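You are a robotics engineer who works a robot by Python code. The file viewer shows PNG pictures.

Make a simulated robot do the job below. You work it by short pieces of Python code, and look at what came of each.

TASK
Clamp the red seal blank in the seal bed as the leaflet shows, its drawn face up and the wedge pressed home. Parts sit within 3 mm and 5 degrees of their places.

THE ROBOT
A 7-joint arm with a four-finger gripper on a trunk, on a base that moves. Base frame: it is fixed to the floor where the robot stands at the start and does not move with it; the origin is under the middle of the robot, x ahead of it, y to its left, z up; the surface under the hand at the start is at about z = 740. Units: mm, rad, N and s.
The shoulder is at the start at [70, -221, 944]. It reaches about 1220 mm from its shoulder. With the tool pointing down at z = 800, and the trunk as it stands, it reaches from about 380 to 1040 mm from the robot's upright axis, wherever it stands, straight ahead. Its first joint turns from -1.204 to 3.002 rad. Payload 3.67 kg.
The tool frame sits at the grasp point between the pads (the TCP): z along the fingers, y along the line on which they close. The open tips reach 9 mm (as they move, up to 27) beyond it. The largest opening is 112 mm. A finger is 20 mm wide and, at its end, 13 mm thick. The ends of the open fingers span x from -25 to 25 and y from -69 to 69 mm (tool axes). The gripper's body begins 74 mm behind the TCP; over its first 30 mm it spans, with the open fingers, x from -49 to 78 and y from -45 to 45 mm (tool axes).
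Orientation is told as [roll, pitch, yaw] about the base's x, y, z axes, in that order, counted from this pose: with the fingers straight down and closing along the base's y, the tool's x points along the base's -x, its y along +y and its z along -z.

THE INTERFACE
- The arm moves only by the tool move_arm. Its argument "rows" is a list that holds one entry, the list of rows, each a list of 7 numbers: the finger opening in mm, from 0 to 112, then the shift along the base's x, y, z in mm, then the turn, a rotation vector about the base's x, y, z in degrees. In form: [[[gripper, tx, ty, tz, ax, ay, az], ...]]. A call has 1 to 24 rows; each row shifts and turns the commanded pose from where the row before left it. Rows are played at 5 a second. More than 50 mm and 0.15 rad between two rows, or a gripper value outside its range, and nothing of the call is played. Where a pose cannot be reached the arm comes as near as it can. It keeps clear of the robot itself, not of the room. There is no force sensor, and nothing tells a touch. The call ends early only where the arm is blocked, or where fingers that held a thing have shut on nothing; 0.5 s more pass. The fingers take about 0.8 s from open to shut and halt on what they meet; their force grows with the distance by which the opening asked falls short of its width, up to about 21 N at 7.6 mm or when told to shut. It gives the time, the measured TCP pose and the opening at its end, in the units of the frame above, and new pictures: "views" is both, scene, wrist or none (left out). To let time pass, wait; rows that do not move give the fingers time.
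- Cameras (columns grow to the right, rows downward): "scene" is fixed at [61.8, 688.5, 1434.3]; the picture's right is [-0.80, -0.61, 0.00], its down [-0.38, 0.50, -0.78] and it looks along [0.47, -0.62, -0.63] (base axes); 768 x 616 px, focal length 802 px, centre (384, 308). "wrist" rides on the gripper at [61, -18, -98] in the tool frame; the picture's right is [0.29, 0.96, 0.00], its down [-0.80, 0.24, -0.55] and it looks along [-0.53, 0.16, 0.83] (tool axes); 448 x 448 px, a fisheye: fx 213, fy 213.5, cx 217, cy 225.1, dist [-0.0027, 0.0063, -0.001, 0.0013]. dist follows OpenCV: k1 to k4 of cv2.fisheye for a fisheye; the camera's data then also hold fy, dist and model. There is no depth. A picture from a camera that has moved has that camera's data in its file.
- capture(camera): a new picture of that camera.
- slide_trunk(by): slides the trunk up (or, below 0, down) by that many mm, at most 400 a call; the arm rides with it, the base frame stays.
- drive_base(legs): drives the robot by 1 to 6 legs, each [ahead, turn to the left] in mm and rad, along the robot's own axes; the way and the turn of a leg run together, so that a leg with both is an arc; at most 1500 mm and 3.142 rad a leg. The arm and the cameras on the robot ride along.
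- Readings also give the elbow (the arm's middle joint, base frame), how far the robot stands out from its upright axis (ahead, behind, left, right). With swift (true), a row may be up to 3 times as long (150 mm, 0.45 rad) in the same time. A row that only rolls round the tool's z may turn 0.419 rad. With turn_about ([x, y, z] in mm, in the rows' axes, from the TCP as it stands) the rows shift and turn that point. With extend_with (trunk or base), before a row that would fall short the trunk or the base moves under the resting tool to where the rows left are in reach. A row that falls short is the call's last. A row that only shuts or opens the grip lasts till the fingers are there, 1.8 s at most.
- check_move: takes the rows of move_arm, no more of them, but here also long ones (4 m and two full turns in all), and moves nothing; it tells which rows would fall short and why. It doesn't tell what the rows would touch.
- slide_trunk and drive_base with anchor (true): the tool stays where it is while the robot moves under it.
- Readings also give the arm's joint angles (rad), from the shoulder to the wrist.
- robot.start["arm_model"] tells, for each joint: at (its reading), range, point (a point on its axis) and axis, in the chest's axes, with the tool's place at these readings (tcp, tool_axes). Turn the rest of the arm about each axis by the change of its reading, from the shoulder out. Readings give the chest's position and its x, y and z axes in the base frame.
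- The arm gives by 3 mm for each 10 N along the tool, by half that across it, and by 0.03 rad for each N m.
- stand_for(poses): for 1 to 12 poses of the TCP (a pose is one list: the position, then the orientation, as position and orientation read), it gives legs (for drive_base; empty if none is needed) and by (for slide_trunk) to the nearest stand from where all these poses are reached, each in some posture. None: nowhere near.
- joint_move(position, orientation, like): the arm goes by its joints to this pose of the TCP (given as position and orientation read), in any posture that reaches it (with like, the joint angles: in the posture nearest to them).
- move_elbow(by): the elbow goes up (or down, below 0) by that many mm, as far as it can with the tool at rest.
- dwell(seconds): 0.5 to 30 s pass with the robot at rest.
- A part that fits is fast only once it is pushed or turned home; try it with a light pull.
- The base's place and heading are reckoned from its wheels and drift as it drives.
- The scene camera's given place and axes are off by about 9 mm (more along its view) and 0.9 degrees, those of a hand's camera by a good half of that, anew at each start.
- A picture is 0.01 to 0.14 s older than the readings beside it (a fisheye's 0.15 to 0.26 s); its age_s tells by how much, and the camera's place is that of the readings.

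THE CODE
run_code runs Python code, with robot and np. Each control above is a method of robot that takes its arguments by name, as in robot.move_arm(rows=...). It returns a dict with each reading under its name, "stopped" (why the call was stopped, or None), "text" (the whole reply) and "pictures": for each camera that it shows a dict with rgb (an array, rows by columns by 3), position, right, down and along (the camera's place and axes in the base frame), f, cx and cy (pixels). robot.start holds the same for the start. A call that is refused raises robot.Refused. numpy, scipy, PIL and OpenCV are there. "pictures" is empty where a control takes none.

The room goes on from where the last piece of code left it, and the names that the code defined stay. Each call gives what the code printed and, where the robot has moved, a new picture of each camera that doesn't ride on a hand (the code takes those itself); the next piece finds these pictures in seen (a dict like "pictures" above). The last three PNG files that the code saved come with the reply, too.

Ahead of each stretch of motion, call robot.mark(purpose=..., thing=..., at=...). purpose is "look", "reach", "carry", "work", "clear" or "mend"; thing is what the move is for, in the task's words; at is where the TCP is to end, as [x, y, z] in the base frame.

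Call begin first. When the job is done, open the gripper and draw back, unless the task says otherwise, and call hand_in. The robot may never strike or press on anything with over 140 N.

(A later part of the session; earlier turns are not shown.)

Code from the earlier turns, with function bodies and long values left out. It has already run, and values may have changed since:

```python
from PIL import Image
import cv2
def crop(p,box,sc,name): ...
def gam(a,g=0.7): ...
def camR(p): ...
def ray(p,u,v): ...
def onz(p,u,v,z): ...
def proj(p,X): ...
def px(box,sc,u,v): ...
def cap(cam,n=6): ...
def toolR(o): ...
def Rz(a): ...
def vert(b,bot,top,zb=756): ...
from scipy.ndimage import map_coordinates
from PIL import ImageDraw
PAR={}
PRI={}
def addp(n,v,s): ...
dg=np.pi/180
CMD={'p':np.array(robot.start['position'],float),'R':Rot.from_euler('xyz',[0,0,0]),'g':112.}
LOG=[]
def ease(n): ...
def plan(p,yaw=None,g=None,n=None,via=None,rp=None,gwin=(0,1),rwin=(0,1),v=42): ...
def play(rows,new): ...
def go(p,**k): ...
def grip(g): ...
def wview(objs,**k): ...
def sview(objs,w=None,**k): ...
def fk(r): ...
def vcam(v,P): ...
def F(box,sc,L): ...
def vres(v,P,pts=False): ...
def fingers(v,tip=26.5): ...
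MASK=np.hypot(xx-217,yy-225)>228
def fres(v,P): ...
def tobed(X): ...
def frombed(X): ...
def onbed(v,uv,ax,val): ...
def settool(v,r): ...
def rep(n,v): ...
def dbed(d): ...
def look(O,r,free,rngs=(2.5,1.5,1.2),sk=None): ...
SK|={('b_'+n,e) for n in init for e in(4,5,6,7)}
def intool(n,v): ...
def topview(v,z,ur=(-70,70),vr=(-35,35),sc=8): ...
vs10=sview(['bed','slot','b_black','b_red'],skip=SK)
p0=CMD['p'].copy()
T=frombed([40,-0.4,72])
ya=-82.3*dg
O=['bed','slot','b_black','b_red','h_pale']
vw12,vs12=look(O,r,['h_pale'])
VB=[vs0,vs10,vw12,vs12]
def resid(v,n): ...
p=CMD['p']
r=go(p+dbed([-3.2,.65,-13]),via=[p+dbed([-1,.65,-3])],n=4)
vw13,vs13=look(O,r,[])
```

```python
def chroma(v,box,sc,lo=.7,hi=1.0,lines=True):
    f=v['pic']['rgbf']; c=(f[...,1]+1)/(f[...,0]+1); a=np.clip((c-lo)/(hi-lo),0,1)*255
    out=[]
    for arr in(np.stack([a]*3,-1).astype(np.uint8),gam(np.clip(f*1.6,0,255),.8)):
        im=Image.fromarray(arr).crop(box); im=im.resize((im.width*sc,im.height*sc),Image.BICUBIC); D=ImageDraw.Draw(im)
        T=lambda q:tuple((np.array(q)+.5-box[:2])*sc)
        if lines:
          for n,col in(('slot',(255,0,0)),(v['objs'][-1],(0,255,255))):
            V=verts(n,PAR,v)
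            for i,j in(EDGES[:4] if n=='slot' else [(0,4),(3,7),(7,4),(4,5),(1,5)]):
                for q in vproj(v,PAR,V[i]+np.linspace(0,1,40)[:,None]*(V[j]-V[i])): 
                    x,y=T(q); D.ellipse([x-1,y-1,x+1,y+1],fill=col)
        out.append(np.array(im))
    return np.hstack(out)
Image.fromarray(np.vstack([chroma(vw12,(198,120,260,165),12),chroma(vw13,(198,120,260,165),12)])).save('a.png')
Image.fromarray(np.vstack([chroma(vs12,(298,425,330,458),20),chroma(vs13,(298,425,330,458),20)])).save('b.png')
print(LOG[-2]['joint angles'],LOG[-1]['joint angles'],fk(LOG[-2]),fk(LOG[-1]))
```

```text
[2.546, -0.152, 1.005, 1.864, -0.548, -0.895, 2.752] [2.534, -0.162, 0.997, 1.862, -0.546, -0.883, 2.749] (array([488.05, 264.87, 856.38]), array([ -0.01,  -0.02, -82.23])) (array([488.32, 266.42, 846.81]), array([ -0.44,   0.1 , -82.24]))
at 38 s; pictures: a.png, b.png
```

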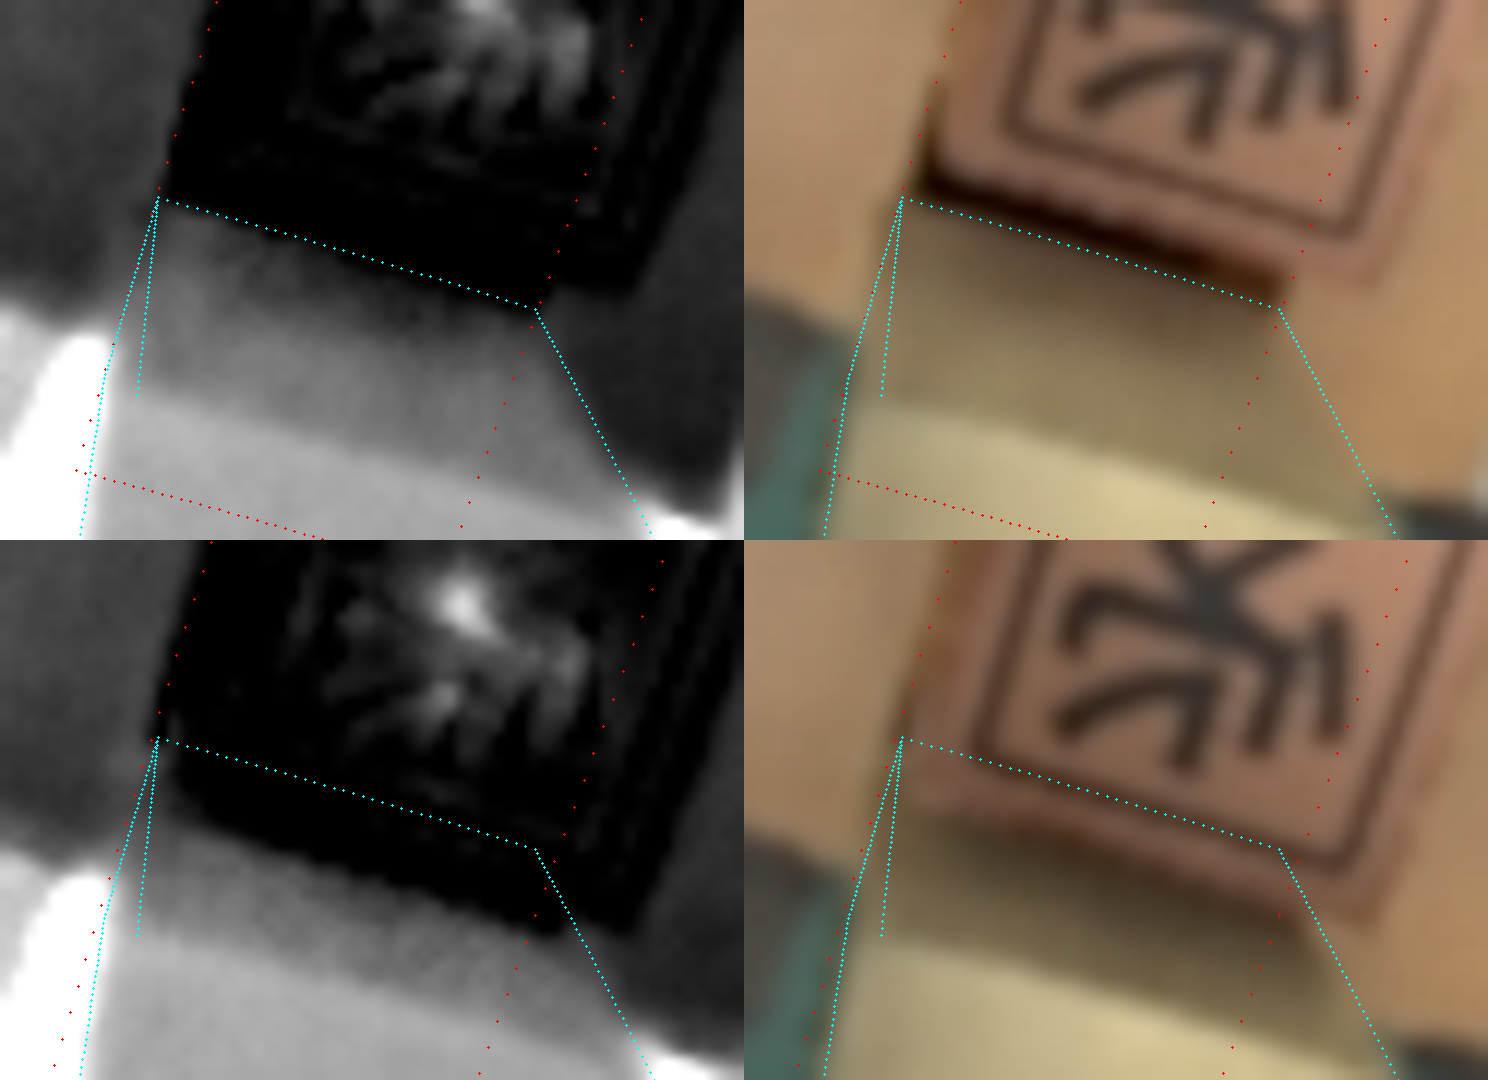

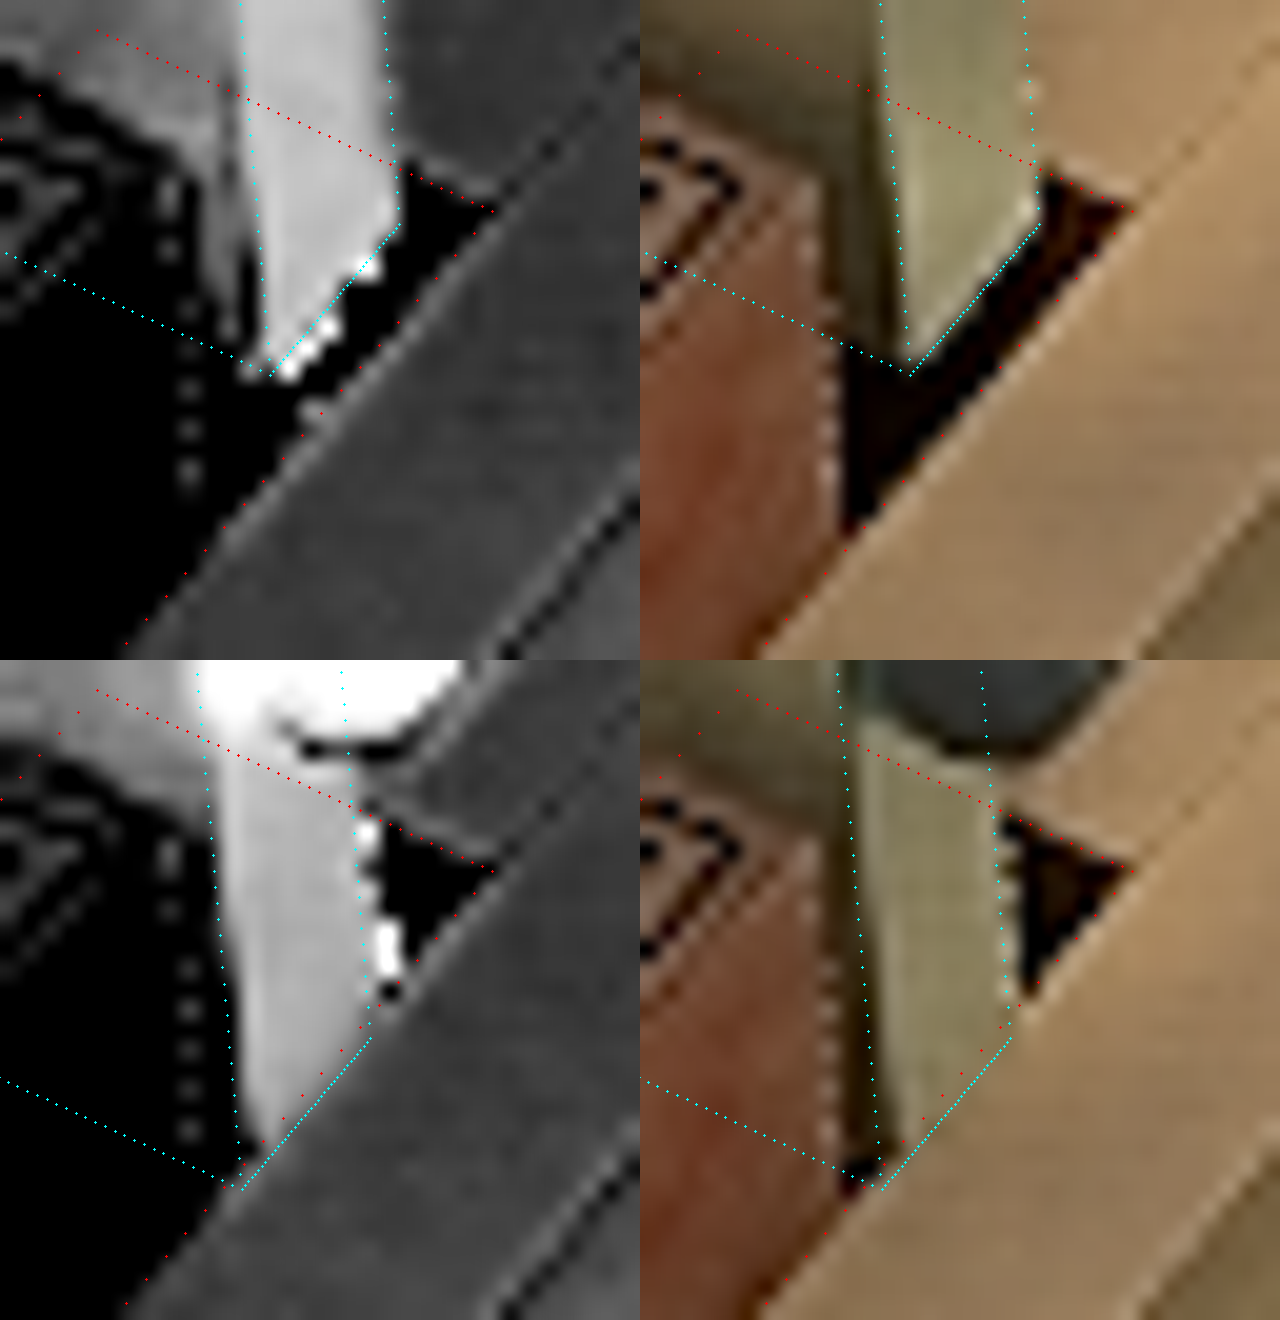

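```python
p=CMD['p'].copy()
steps=[[0,0.1,4.5],[-.3,.7,0.5],[-.3,0,-2],[-.2,0,-4]]
D=[dbed(s) for s in steps]
robot.mark(purpose='mend',thing='pale packer',at=list(p+sum(D)))
r=play([[14,*map(float,d),0,0,0] for d in D],dict(p=p+sum(D)))
vw14,vs14=look(O,r,[]); V=rep('h_pale',vw14)
show(vw14,(170,70,290,220),8,'a.png',g=.7); show(vs14,(255,380,355,490),10,'b.png',g=.6)
```

```text
t 39.6 pos [491.6, 266.6, 844.8] cmd [490.62 267.15 844.07] ori [ -0.11   0.   -82.28] cmd [  0.    0.  -82.3] w 25.3 stopped None
cam-tool [490.25 266.62 843.91] [ -0.08   0.06 -82.21]
rms 0.688 [74, 112]
e_14 [-0.37  0.17 -0.52  0.03  0.    0.02] +- [0.12 0.1  0.17 0.08 0.08 0.07]
h_pale top [16.94  1.48 41.31] bot [16.54  1.26 -6.84] yaw 0.14566813237474835
[[ 10.87  23.07  23.    10.81  10.48  22.67  22.61  10.41]
 [-10.76 -10.73  13.71  13.68 -10.97 -10.94  13.49  13.46]
 [ 41.42  41.32  41.21  41.31  -6.74  -6.84  -6.95  -6.85]]
tcp [36.17  0.86 57.68] cmd [36.    1.05 58.  ]
at 40 s; pictures: scene, a.png, b.png
```

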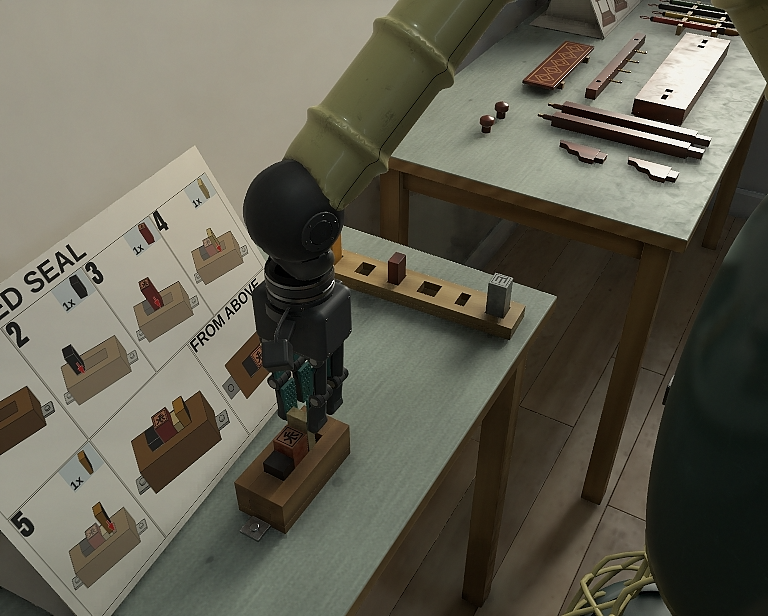

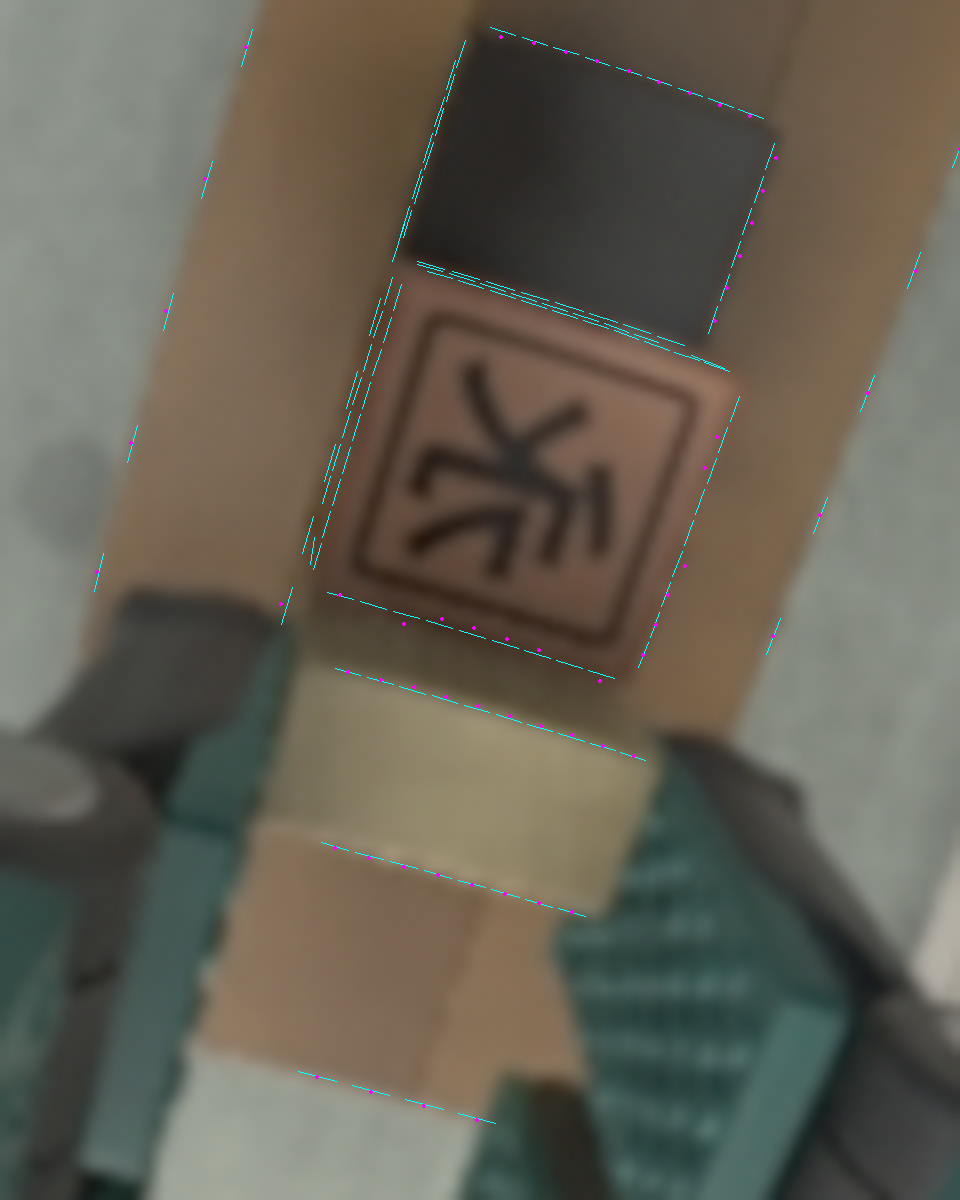

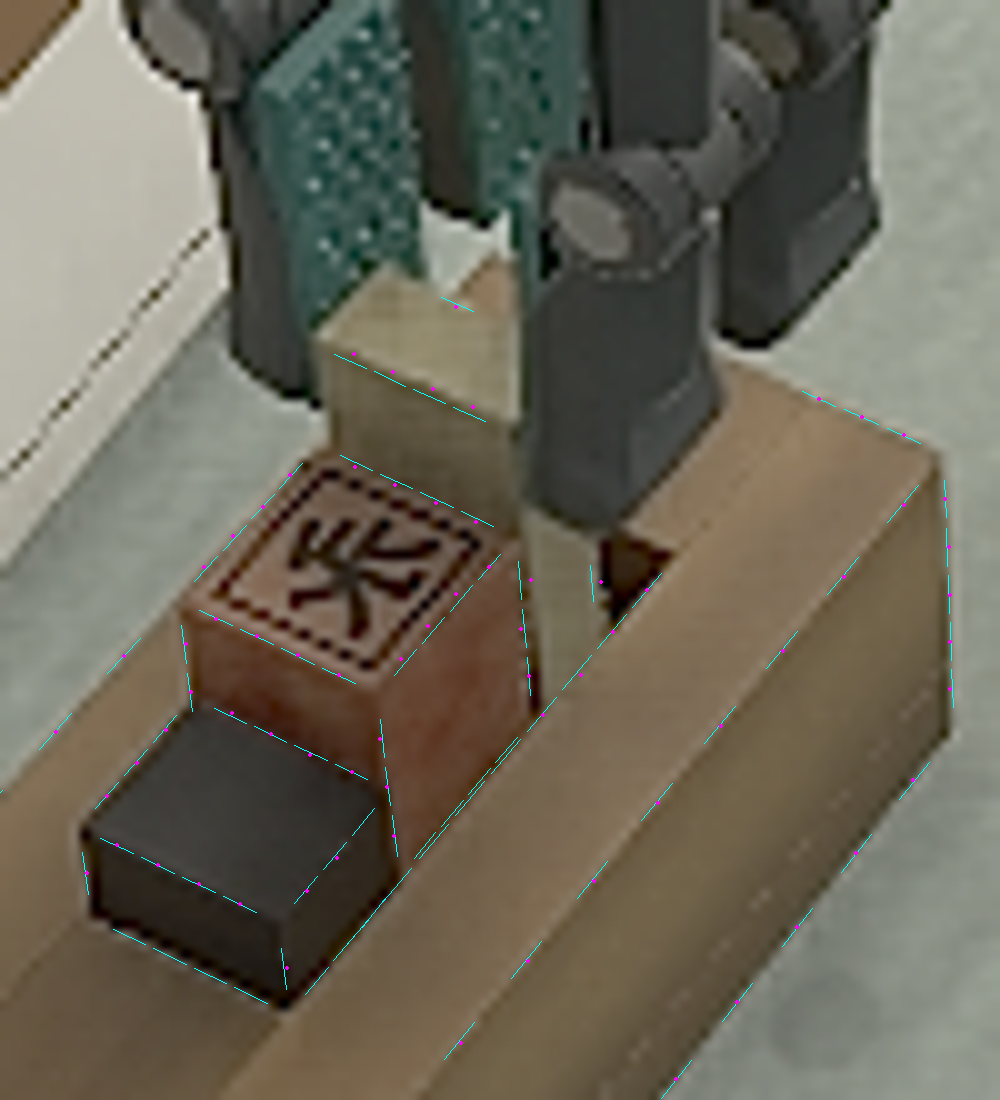

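```python
p=CMD['p'].copy(); E=p+dbed([-1.8,-.2,-27.6])
robot.mark(purpose='carry',thing='pale packer',at=list(E))
r=go(E,via=[p+dbed([-.5,-.1,-8]),p+dbed([-1.2,-.2,-18])],n=6)
vw15,vs15=look(O,r,[]); V=rep('h_pale',vw15)
show(vw15,(170,70,290,220),8,'a.png',g=.7); show(vs15,(255,380,355,490),10,'b.png',g=.6)
```

```text
t 41.2 pos [490.4, 268.5, 815.4] cmd [490.19 268.91 816.47] ori [  0.    -0.11 -82.28] cmd [  0.    0.  -82.3] w 25.3 stopped None
cam-tool [489.82 268.31 817.05] [ -0.1    0.02 -82.31]
rms 0.628 [79, 93]
e_15 [ 0.46 -0.55  1.18 -0.01  0.04  0.06] +- [0.07 0.05 0.12 0.07 0.07 0.07]
h_pale top [15.94  1.75 15.01] bot [ 15.63   1.54 -33.14] yaw 0.13615701623020984
[[  9.87  22.06  22.     9.81   9.56  21.76  21.7    9.5 ]
 [-10.48 -10.45  13.98  13.96 -10.7  -10.67  13.77  13.74]
 [ 15.11  15.03  14.92  15.   -33.05 -33.12 -33.23 -33.16]]
tcp [35.13  1.14 31.41] cmd [34.2   0.85 30.4 ]
at 41 s; pictures: scene, a.png, b.png
```

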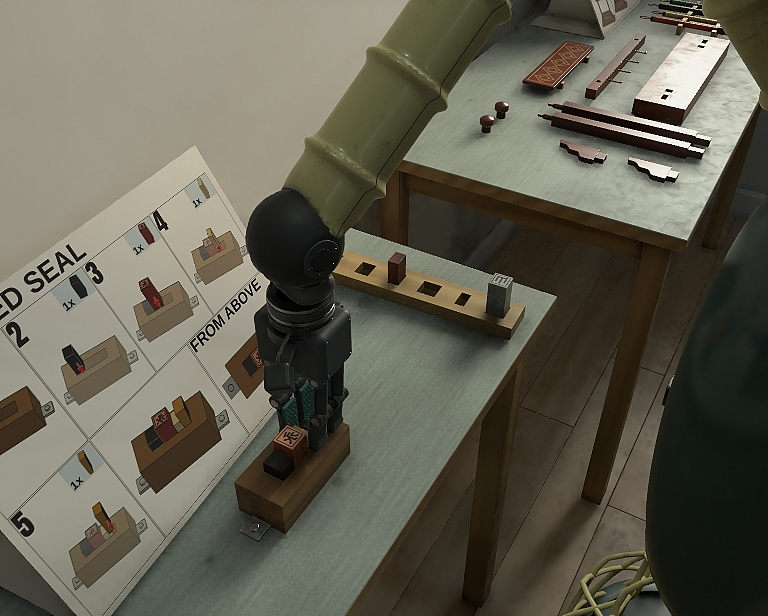

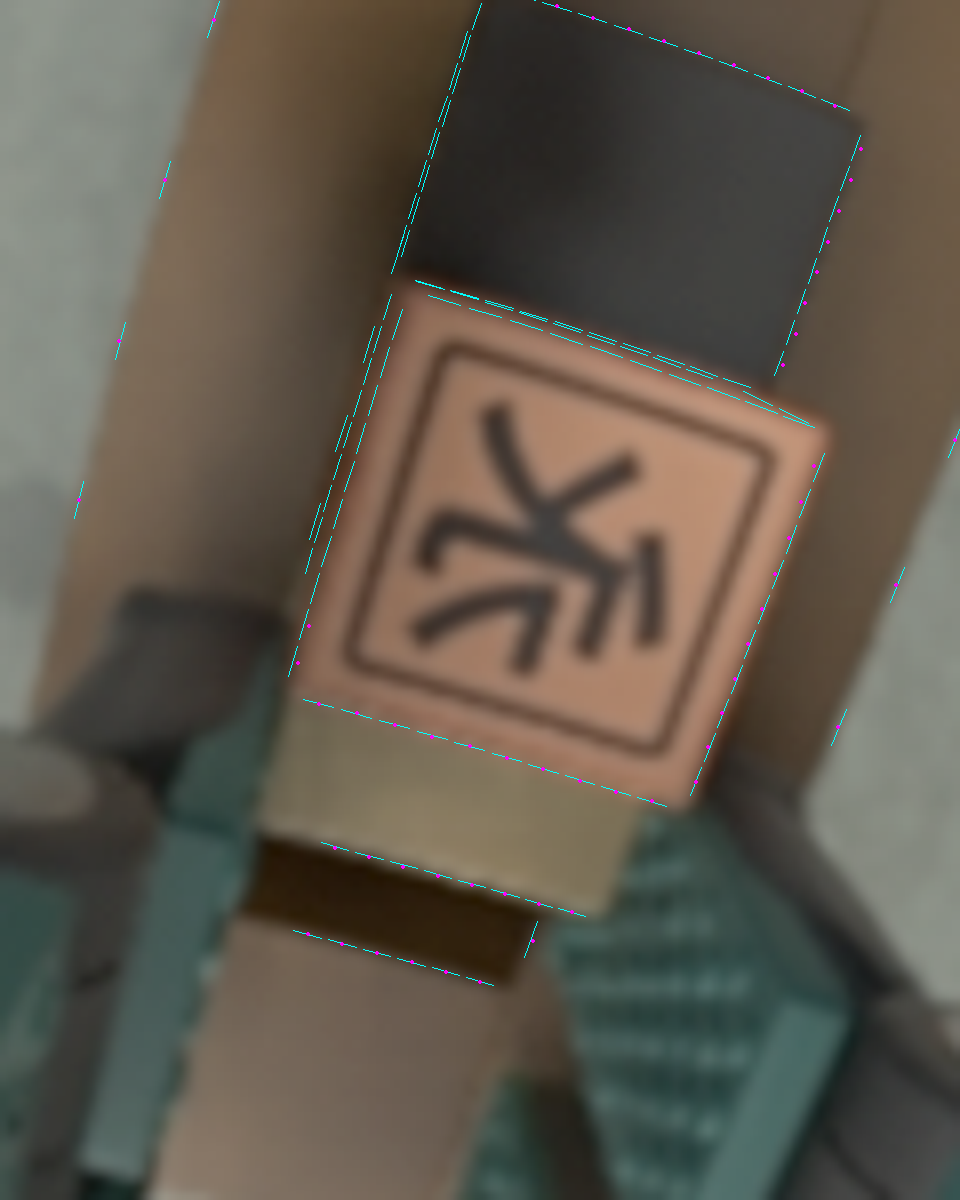

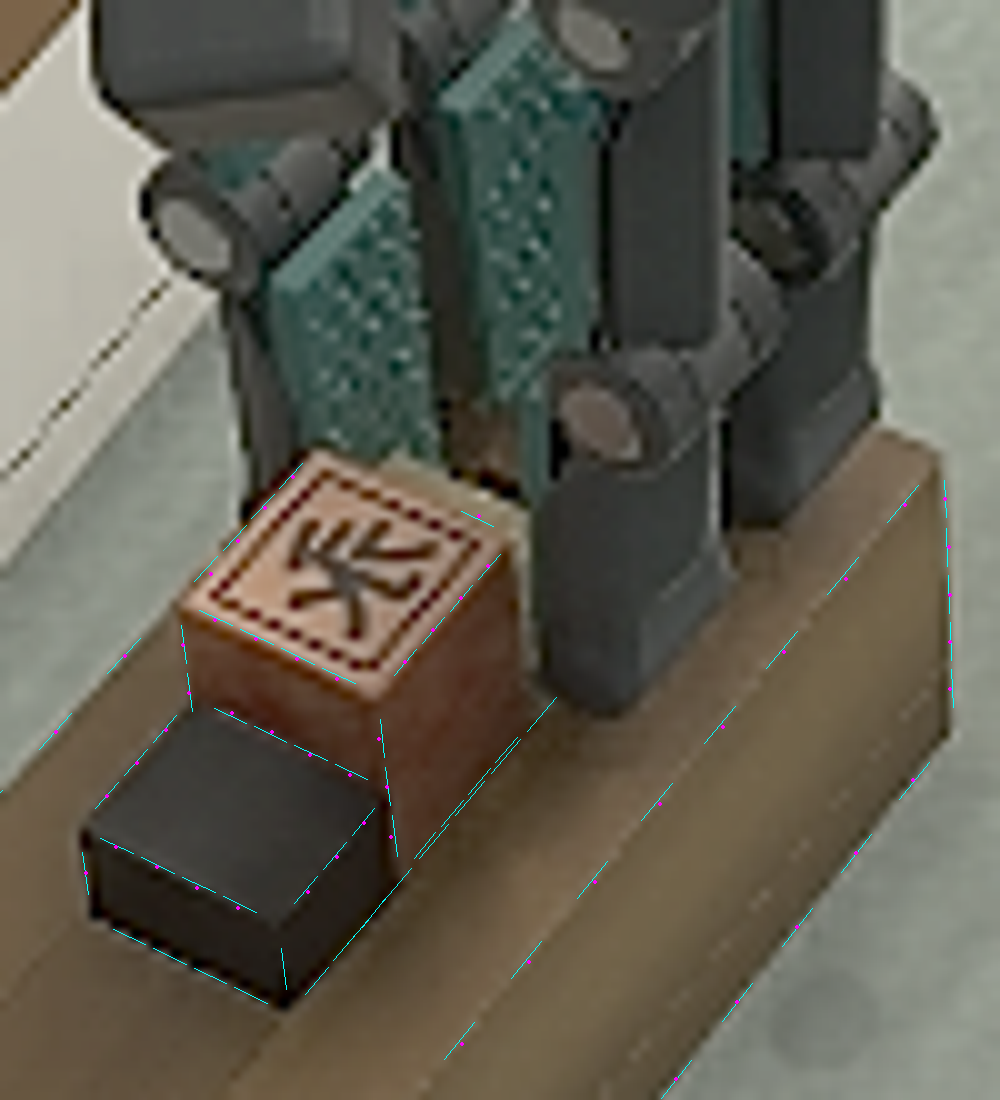

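```python
back=onz(vpic(vs0),279,205,740); print('table back corner',back); assert back[0]>810
r=go(CMD['p']+dbed([-0.4,0,-0.6]),n=1)
p=CMD['p'].copy()
robot.mark(purpose='clear',thing='pale packer',at=list(p+[0,0,35]))
r=grip(42)
x,y,a,h=PAR['r_wedge']; G=np.array([x+.4,y+0.6,PAR['zt'][0]+h+11])+Rz(10.5*dg)@[17,0,0]
robot.mark(purpose='reach',thing='wedge',at=list(G))
r=go(G,yaw=10.5*dg,via=[p+dbed([2,0,35]),p+[4,-30,70],[520,50,890],G+[-5,0,70],G+[0,0,35]],rwin=(.08,.85),n=21)
RK=['rack']+['r_'+n for n in('wedge','brown','grey')]
addp('b_pale',[15.4,0,14.2,0,0,0],[2,.4,.7,.3*dg,1*dg,1*dg])
vw16=wview(RK,mask=MASK,skip=SK); settool(vw16,r); vw16['occ']=fingers(vw16)
vs16=sview(['bed','slot','b_black','b_red','b_pale'],skip=SK)
fit([vw16,vs16],free=['b_black','b_red','b_pale',vw16['e']]); pp('b_black','b_red','b_pale',vw16['e'])
intool('r_wedge',vw16)
show(vw16,(100,40,340,280),4,'a.png'); show(vs16,(245,410,335,500),12,'b.png',g=.5)
```

```text
table back corner [887.84 -94.21 740.  ]
t 41.4 pos [490.5, 268.5, 815.2] cmd [490.13 269.31 815.87] ori [  0.    -0.11 -82.28] cmd [  0.    0.  -82.3] w 25.3 stopped None
t 42.2 pos [489.4, 270.3, 816.2] cmd [490.13 269.31 815.87] ori [ -0.11  -0.11 -82.28] cmd [  0.    0.  -82.3] w 42.2 stopped None
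t 46.8 pos [721.7, -9.8, 815.3] cmd [721.35 -10.19 814.99] ori [-0.11  0.11 10.37] cmd [ 0.   0.  10.5] w 42.2 stopped None
cam-tool [720.86 -10.63 814.99] [-0.23  0.13 10.38]
rms 0.487 [51, 120]
b_black [-25.92  -0.51  13.9    0.03  -0.01   0.46] +- [0.28 0.25 0.41 0.2  0.2  0.91]
b_red [-3.36  0.22 28.09 -0.12  0.05 -0.31] +- [0.3  0.25 0.41 0.28 0.28 0.57]
b_pale [15.56 -0.36 13.61  0.02 -0.02 -0.02] +- [0.49 0.31 0.56 0.3  1.   1.  ]
e_16 [0.05 0.46 0.6  0.01 0.06 0.12] +- [0.06 0.08 0.14 0.08 0.08 0.06]
r_wedge top in tool [-17.54  -0.92 -11.76] tool-cmd [-0.    0.44  0.7 ]
at 47 s; pictures: scene, a.png, b.png
```

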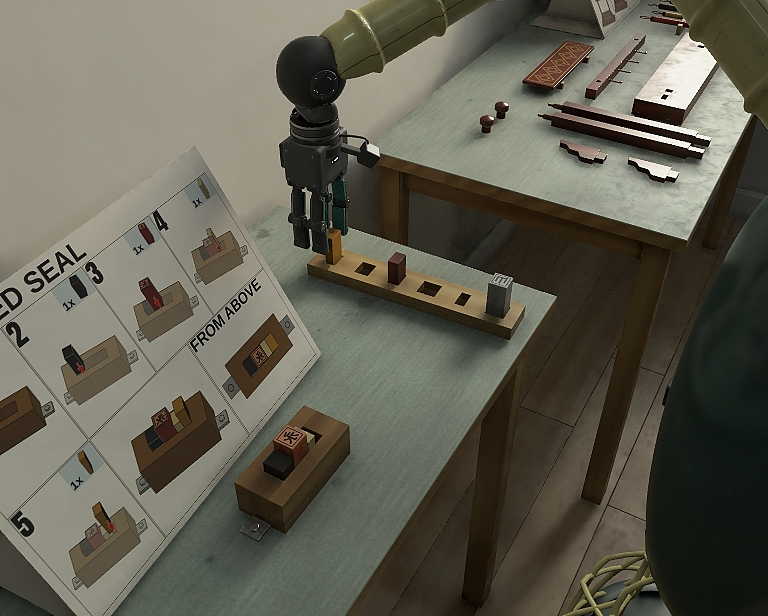

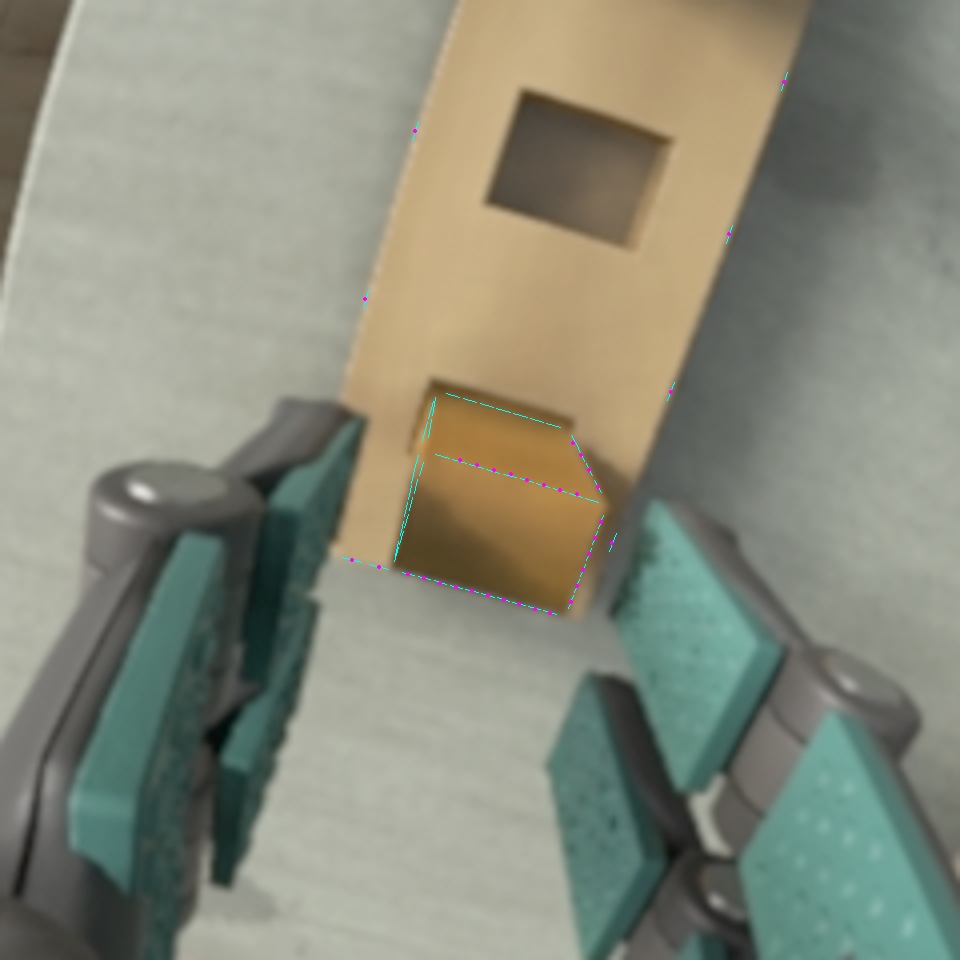

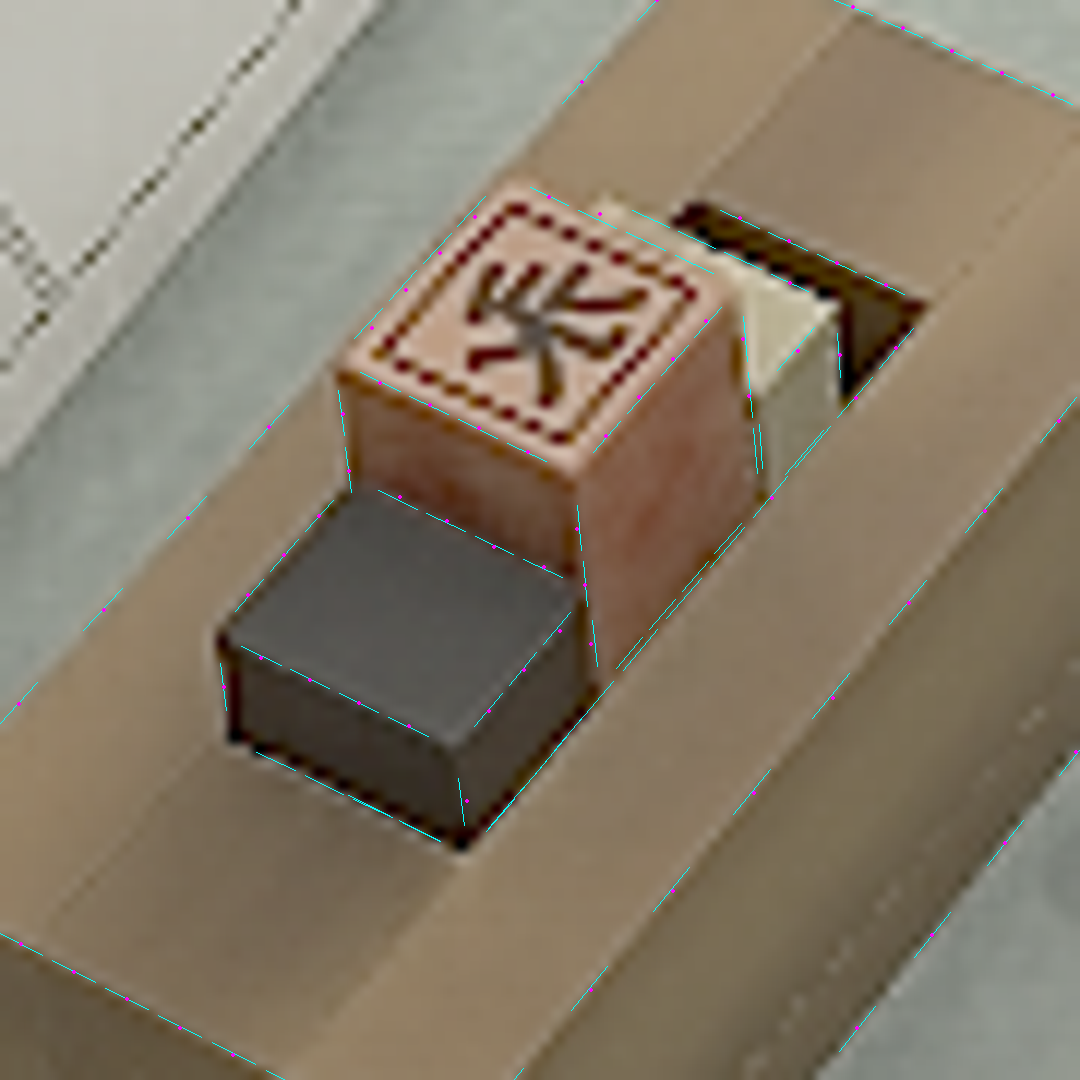

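```python
d=Rz(10.5*dg)@np.array([0,-.8,0])
r=play([[26,*map(float,d),0,0,0],[14,0,0,0,0,0,0]],dict(p=CMD['p']+d,g=14))
assert 22<r['width']<29
p0=CMD['p'].copy(); T=frombed([48.8,0.5,87]); ya=-82.3*dg
robot.mark(purpose='carry',thing='wedge',at=list(frombed([47,0,45])))
r=go(T,yaw=ya,via=[p0+[0,0,50],p0+[0,0,100],[515,35,925],[T[0]+3,T[1]-35,908]],rwin=(.12,.95),n=22)
addp('L_wedge',[56],[1.5]); addp('d_wedge',[17,24.6],[.3,.3]); addp('h_wedge',[-17.2,0,-11.8,0,0,0],[.8,.5,.5,1*dg,2*dg,1*dg])
addp('taper',[.125],[.01])
O=['bed','slot','b_black','b_red','b_pale','h_wedge']
vw17,vs17=look(O,r,['h_wedge','L_wedge','d_wedge','taper']); V=rep('h_wedge',vw17)
show(vw17,(170,70,290,220),8,'a.png',g=.7); show(vs17,(255,370,355,480),10,'b.png',g=.6)
```

```text
t 47.8 pos [722.0, -10.0, 815.2] cmd [721.5  -10.98 814.99] ori [ 0.    0.23 10.37] cmd [ 0.   0.  10.5] w 25.4 stopped None
t 52.5 pos [491.9, 255.0, 871.3] cmd [491.77 254.39 873.07] ori [  0.23  -0.17 -82.16] cmd [  0.    0.  -82.3] w 25.4 stopped None
cam-tool [491.98 254.67 872.1 ] [  0.07   0.02 -82.04]
rms 0.663 [97, 135]
h_wedge [-16.74   0.36 -12.63   0.17   0.6   -0.13] +- [0.14 0.31 0.36 0.46 0.19 0.38]
L_wedge [57.96] +- [0.52]
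d_wedge [16.74 24.68] +- [0.1 0.2]
taper [0.12] +- [0.01]
e_17 [ 0.74 -1.22  0.4   0.   -0.01  0.06] +- [0.15 0.11 0.23 0.08 0.08 0.07]
h_wedge top [33.1   1.52 73.84] bot [29.    1.84 15.91] yaw 0.2288978204910591
[[ 24.78  41.52  41.42  24.68  24.25  33.84  33.74  24.15]
 [-10.85 -10.78  13.9   13.83 -10.52 -10.48  14.2   14.17]
 [ 73.84  73.69  73.83  73.98  15.88  15.79  15.94  16.03]]
tcp [49.83  1.23 86.49] cmd [48.8  0.5 87. ]
at 53 s; pictures: scene, a.png, b.png
```

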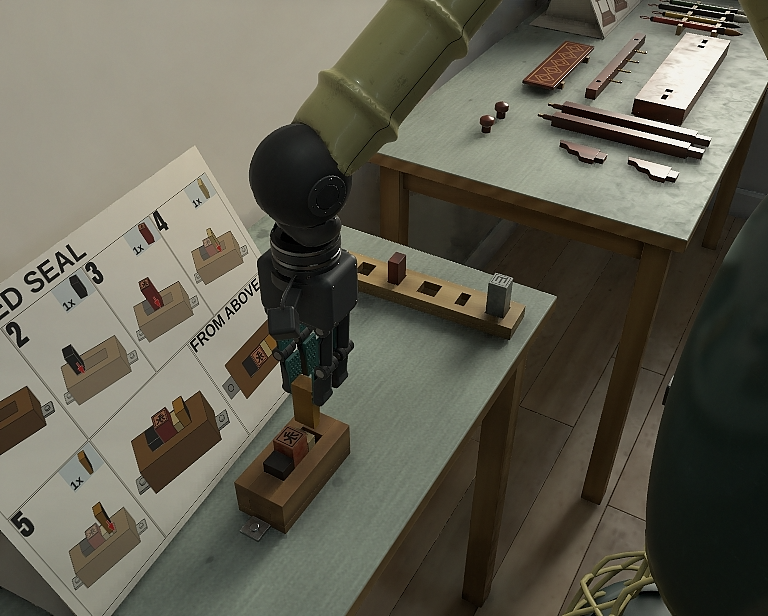

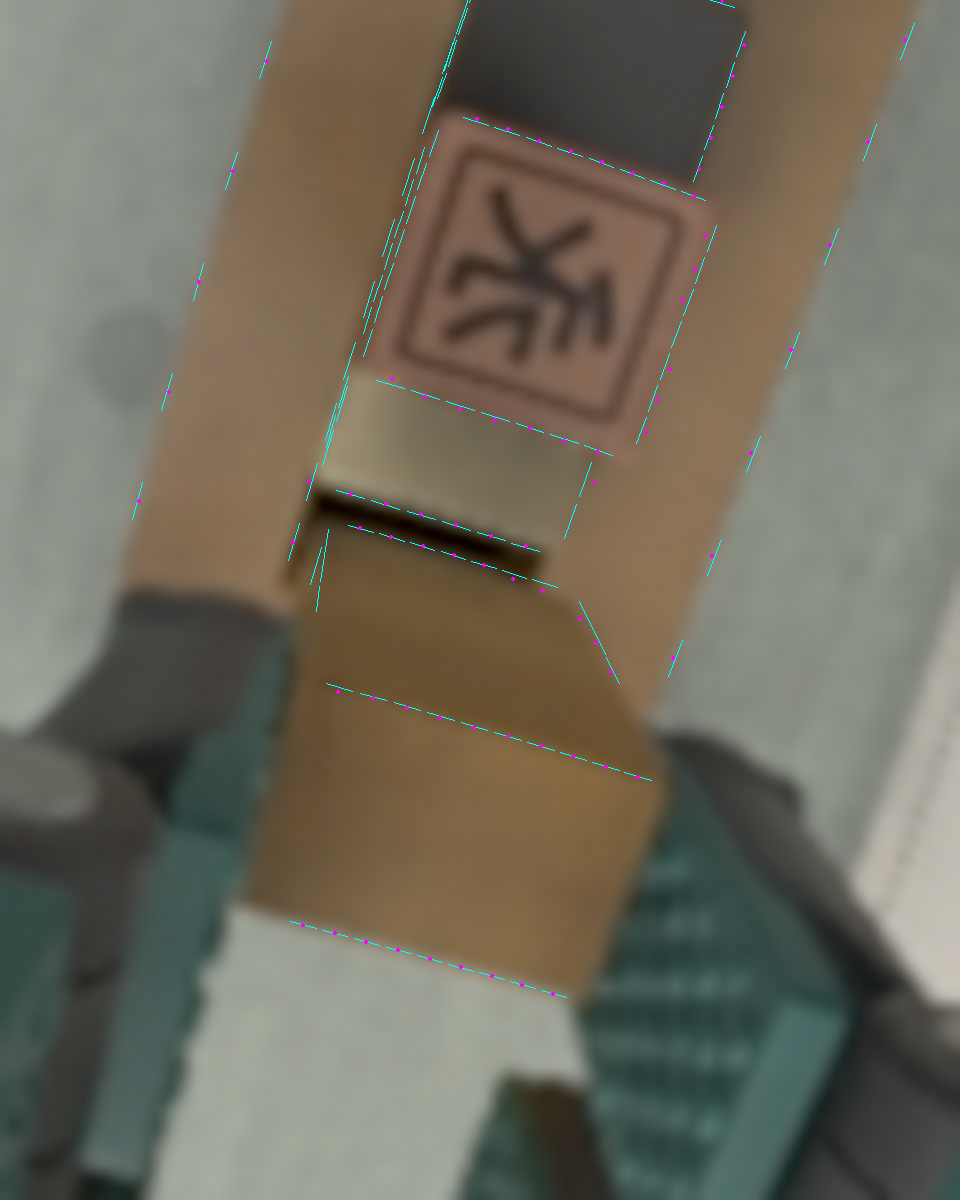

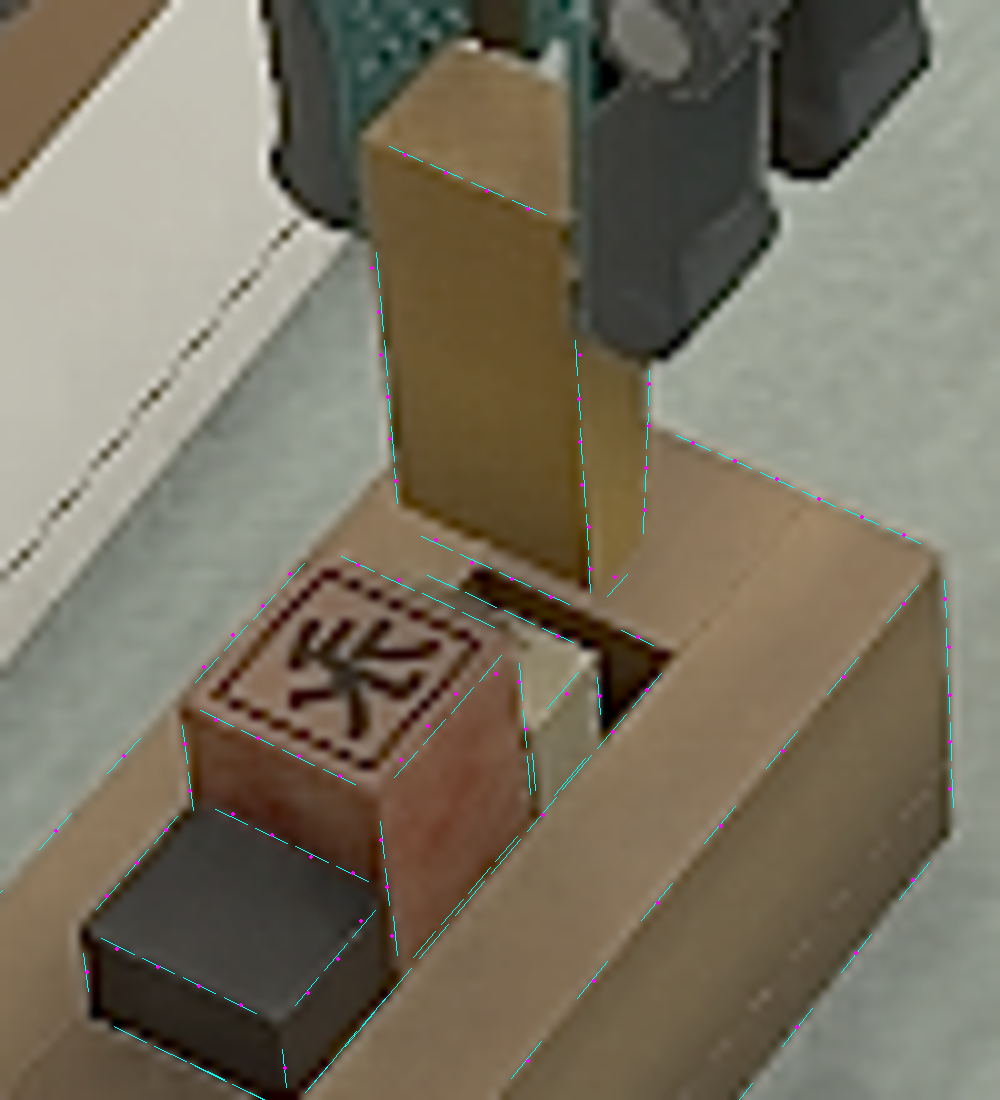

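```python
def prof(v,u0,u1,z,vs):
    U,Vv=np.meshgrid(np.linspace(u0,u1,9),vs)
    uv=vproj(v,PAR,frombed(np.c_[U.ravel(),Vv.ravel(),np.full(U.size,z)]))
    return np.stack([map_coordinates(v['pic']['rgbf'][...,c],[uv[:,1],uv[:,0]],order=3).reshape(U.shape).mean(1) for c in range(3)],1)
def tv(v,z,ur=(0,45),vr=(-20,20),sc=24,gain=2.0):
    U,Vv=np.meshgrid(np.arange(ur[0],ur[1],1/sc),np.arange(vr[0],vr[1],1/sc),indexing='ij')
    uv=vproj(v,PAR,frombed(np.c_[U.ravel(),Vv.ravel(),np.full(U.size,z)])).astype(np.float32)
    a=cv2.remap(v['pic']['rgbf'],uv[:,0].reshape(U.shape),uv[:,1].reshape(U.shape),cv2.INTER_CUBIC)
    a=np.clip(a*gain,0,255).astype(np.uint8)
    for q in(-12.9,12.9): a[::6,int((q-vr[0])*sc)]=(0,255,255)
    return a
print(tobed(vcam(vw17,PAR)[0]),tobed(vcam(vw12,PAR)[0]))
Image.fromarray(np.hstack([tv(vw17,16,sc=18),tv(vw17,0,sc=18)])).save('a.png')
Image.fromarray(np.hstack([tv(vw12,8,sc=18),tv(vw12,0,sc=18)])).save('b.png')
vs_=np.arange(-16,-8,.5); print(vs_); print(prof(vw17,29,33,16,vs_).T.round()); print(prof(vw17,14,19,14,vs_).T.round())
vs_=np.arange(9,17,.5); print(vs_); print(prof(vw17,25.3,26,16,vs_).T.round()); print(prof(vw17,16,19,14,vs_).T.round())
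```

```text
[ -3.64 -15.79 180.26] [-13.35 -17.51 165.71]
[-16.  -15.5 -15.  -14.5 -14.  -13.5 -13.  -12.5 -12.  -11.5 -11.  -10.5 -10.   -9.5  -9.   -8.5]
[[107. 108. 109. 107. 102.  92.  79.  71.  72.  76.  78.  76.  74.  72.  71.  71.]
 [ 81.  82.  82.  81.  77.  68.  57.  50.  51.  55.  56.  55.  53.  51.  51.  51.]
 [ 54.  54.  55.  54.  51.  43.  33.  27.  27.  31.  32.  30.  28.  27.  26.  26.]]
[[105. 105. 104. 103. 103. 106. 114. 121. 124. 123. 122. 120. 118. 116. 114. 112.]
 [ 80.  80.  80.  80.  81.  87.  96. 106. 110. 109. 108. 106. 105. 103. 101.  99.]
 [ 55.  55.  55.  54.  55.  60.  69.  77.  80.  80.  79.  77.  76.  75.  73.  72.]]
[ 9.   9.5 10.  10.5 11.  11.5 12.  12.5 13.  13.5 14.  14.5 15.  15.5 16.  16.5]
[[65. 66. 68. 70. 73. 75. 76. 77. 77. 78. 81. 86. 90. 94. 96. 97.]
 [47. 47. 49. 51. 53. 54. 55. 55. 55. 56. 59. 63. 66. 69. 71. 72.]
 [26. 26. 27. 28. 29. 30. 31. 31. 31. 31. 34. 38. 41. 44. 46. 46.]]
[[ 89.  89.  90.  91.  92.  92.  93.  95.  97.  99. 100. 101. 103. 103. 104. 105.]
 [ 77.  78.  78.  78.  77.  75.  74.  74.  74.  74.  75.  76.  77.  77.  78.  78.]
 [ 55.  55.  55.  55.  53.  52.  50.  50.  50.  50.  50.  51.  51.  52.  52.  52.]]
at 53 s; pictures: a.png, b.png
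```

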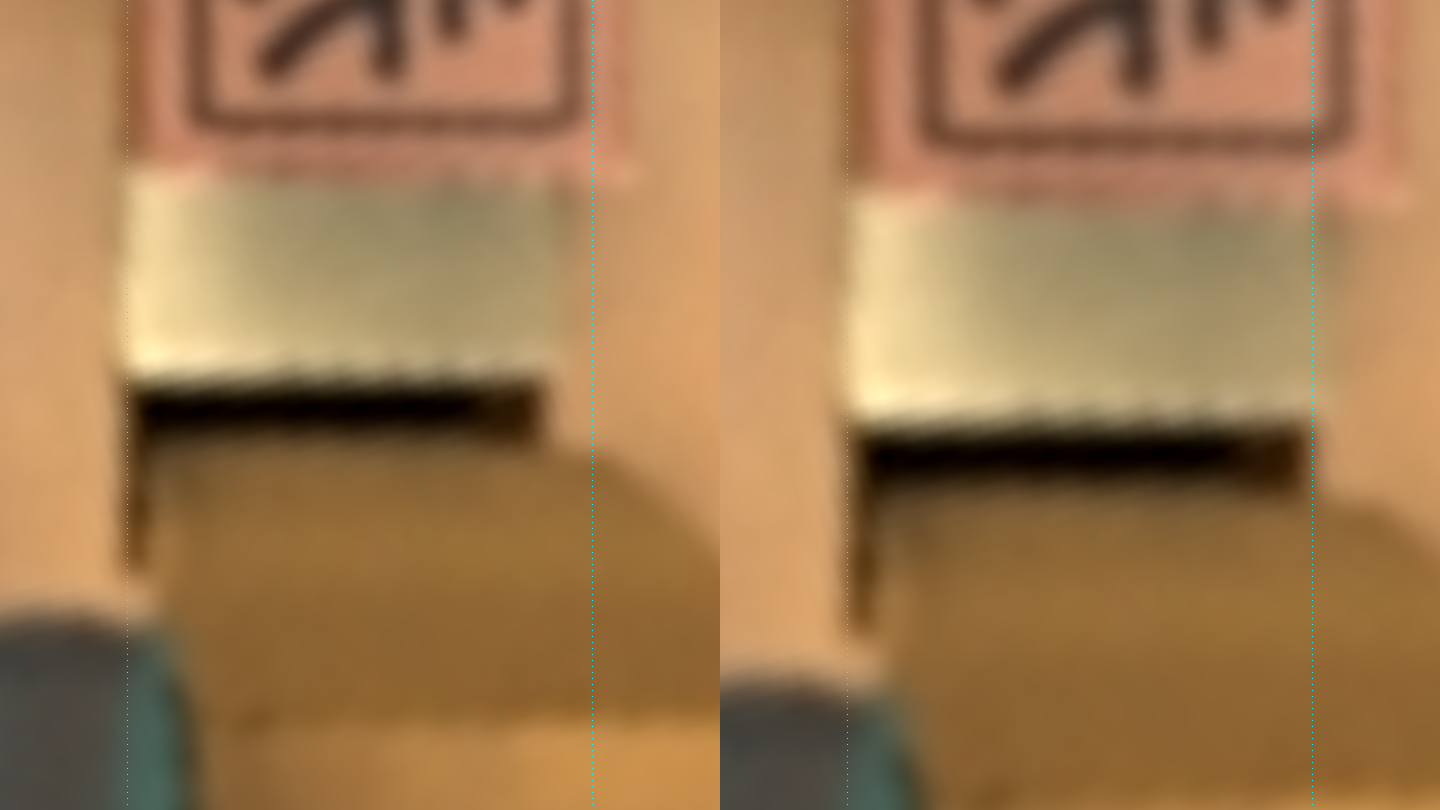

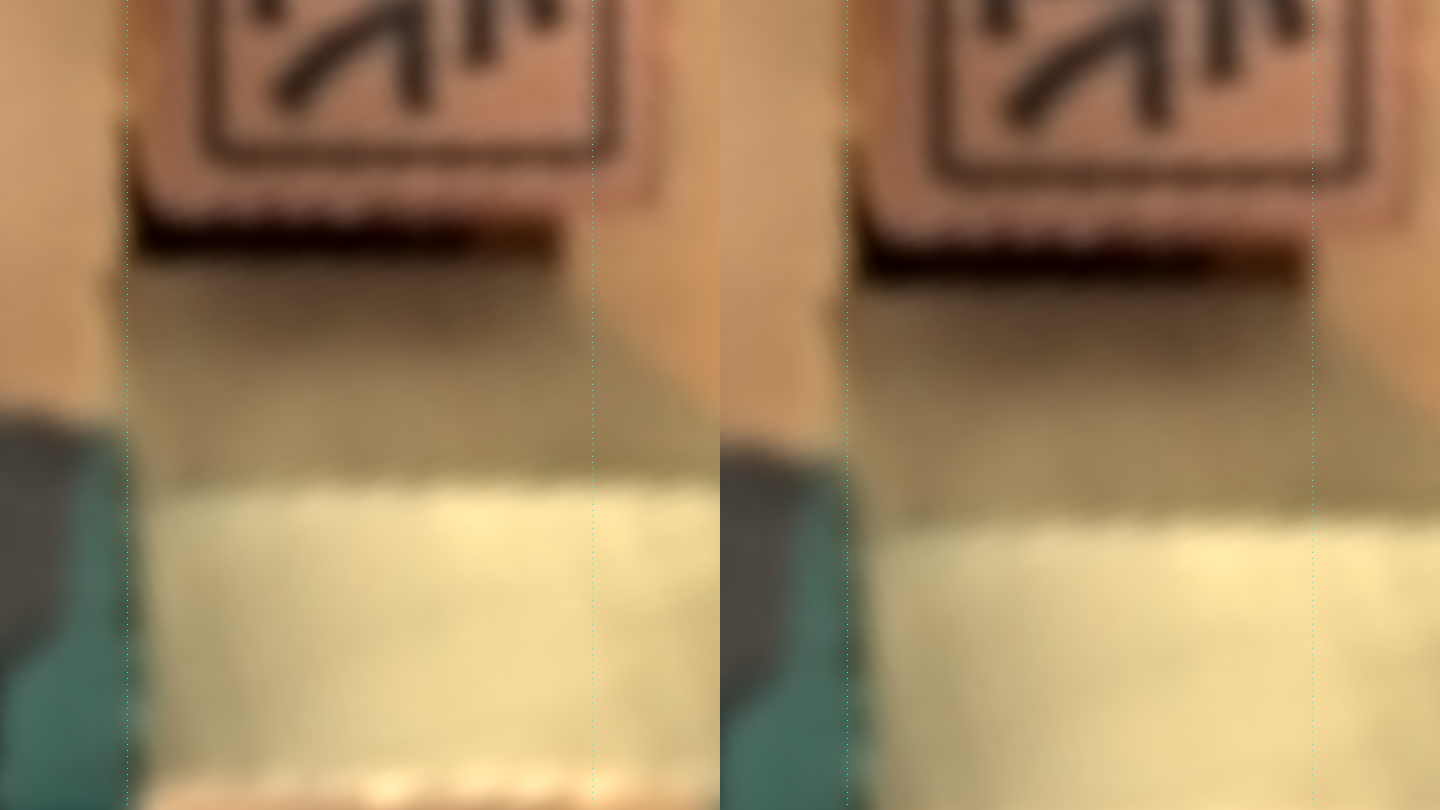

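```python
p=CMD['p']
r=go(p+dbed([-1.1,-.85,-22]),via=[p+dbed([-.6,-.85,-6])],yaw=CMD['R'].as_euler('xyz')[2]-.15*dg,n=5)
vw18,vs18=look(O,r,[]); V=rep('h_wedge',vw18)
show(vw18,(170,70,290,220),8,'a.png',g=.7); show(vs18,(255,370,355,480),10,'b.png',g=.6)
```

```text
t 54.0 pos [491.3, 256.3, 850.9] cmd [490.78 255.37 851.07] ori [  0.4   -0.17 -82.68] cmd [  0.     0.   -82.45] w 25.4 stopped None
cam-tool [490.45 254.92 850.12] [  0.14  -0.07 -82.51]
rms 0.665 [87, 121]
e_18 [ 0.19 -1.28  0.71  0.    0.02  0.04] +- [0.12 0.08 0.18 0.07 0.08 0.07]
h_wedge top [32.13  0.21 52.68] bot [28.07  0.66 -5.25] yaw -0.280868491629063
[[ 23.7   40.44  40.56  23.82  23.21  32.81  32.93  23.33]
 [-12.09 -12.17  12.51  12.59 -11.66 -11.7   12.98  13.02]
 [ 52.66  52.52  52.7   52.84  -5.3   -5.38  -5.2   -5.12]]
tcp [48.85 -0.25 65.34] cmd [47.7  -0.35 65.  ]
at 54 s; pictures: scene, a.png, b.png
```

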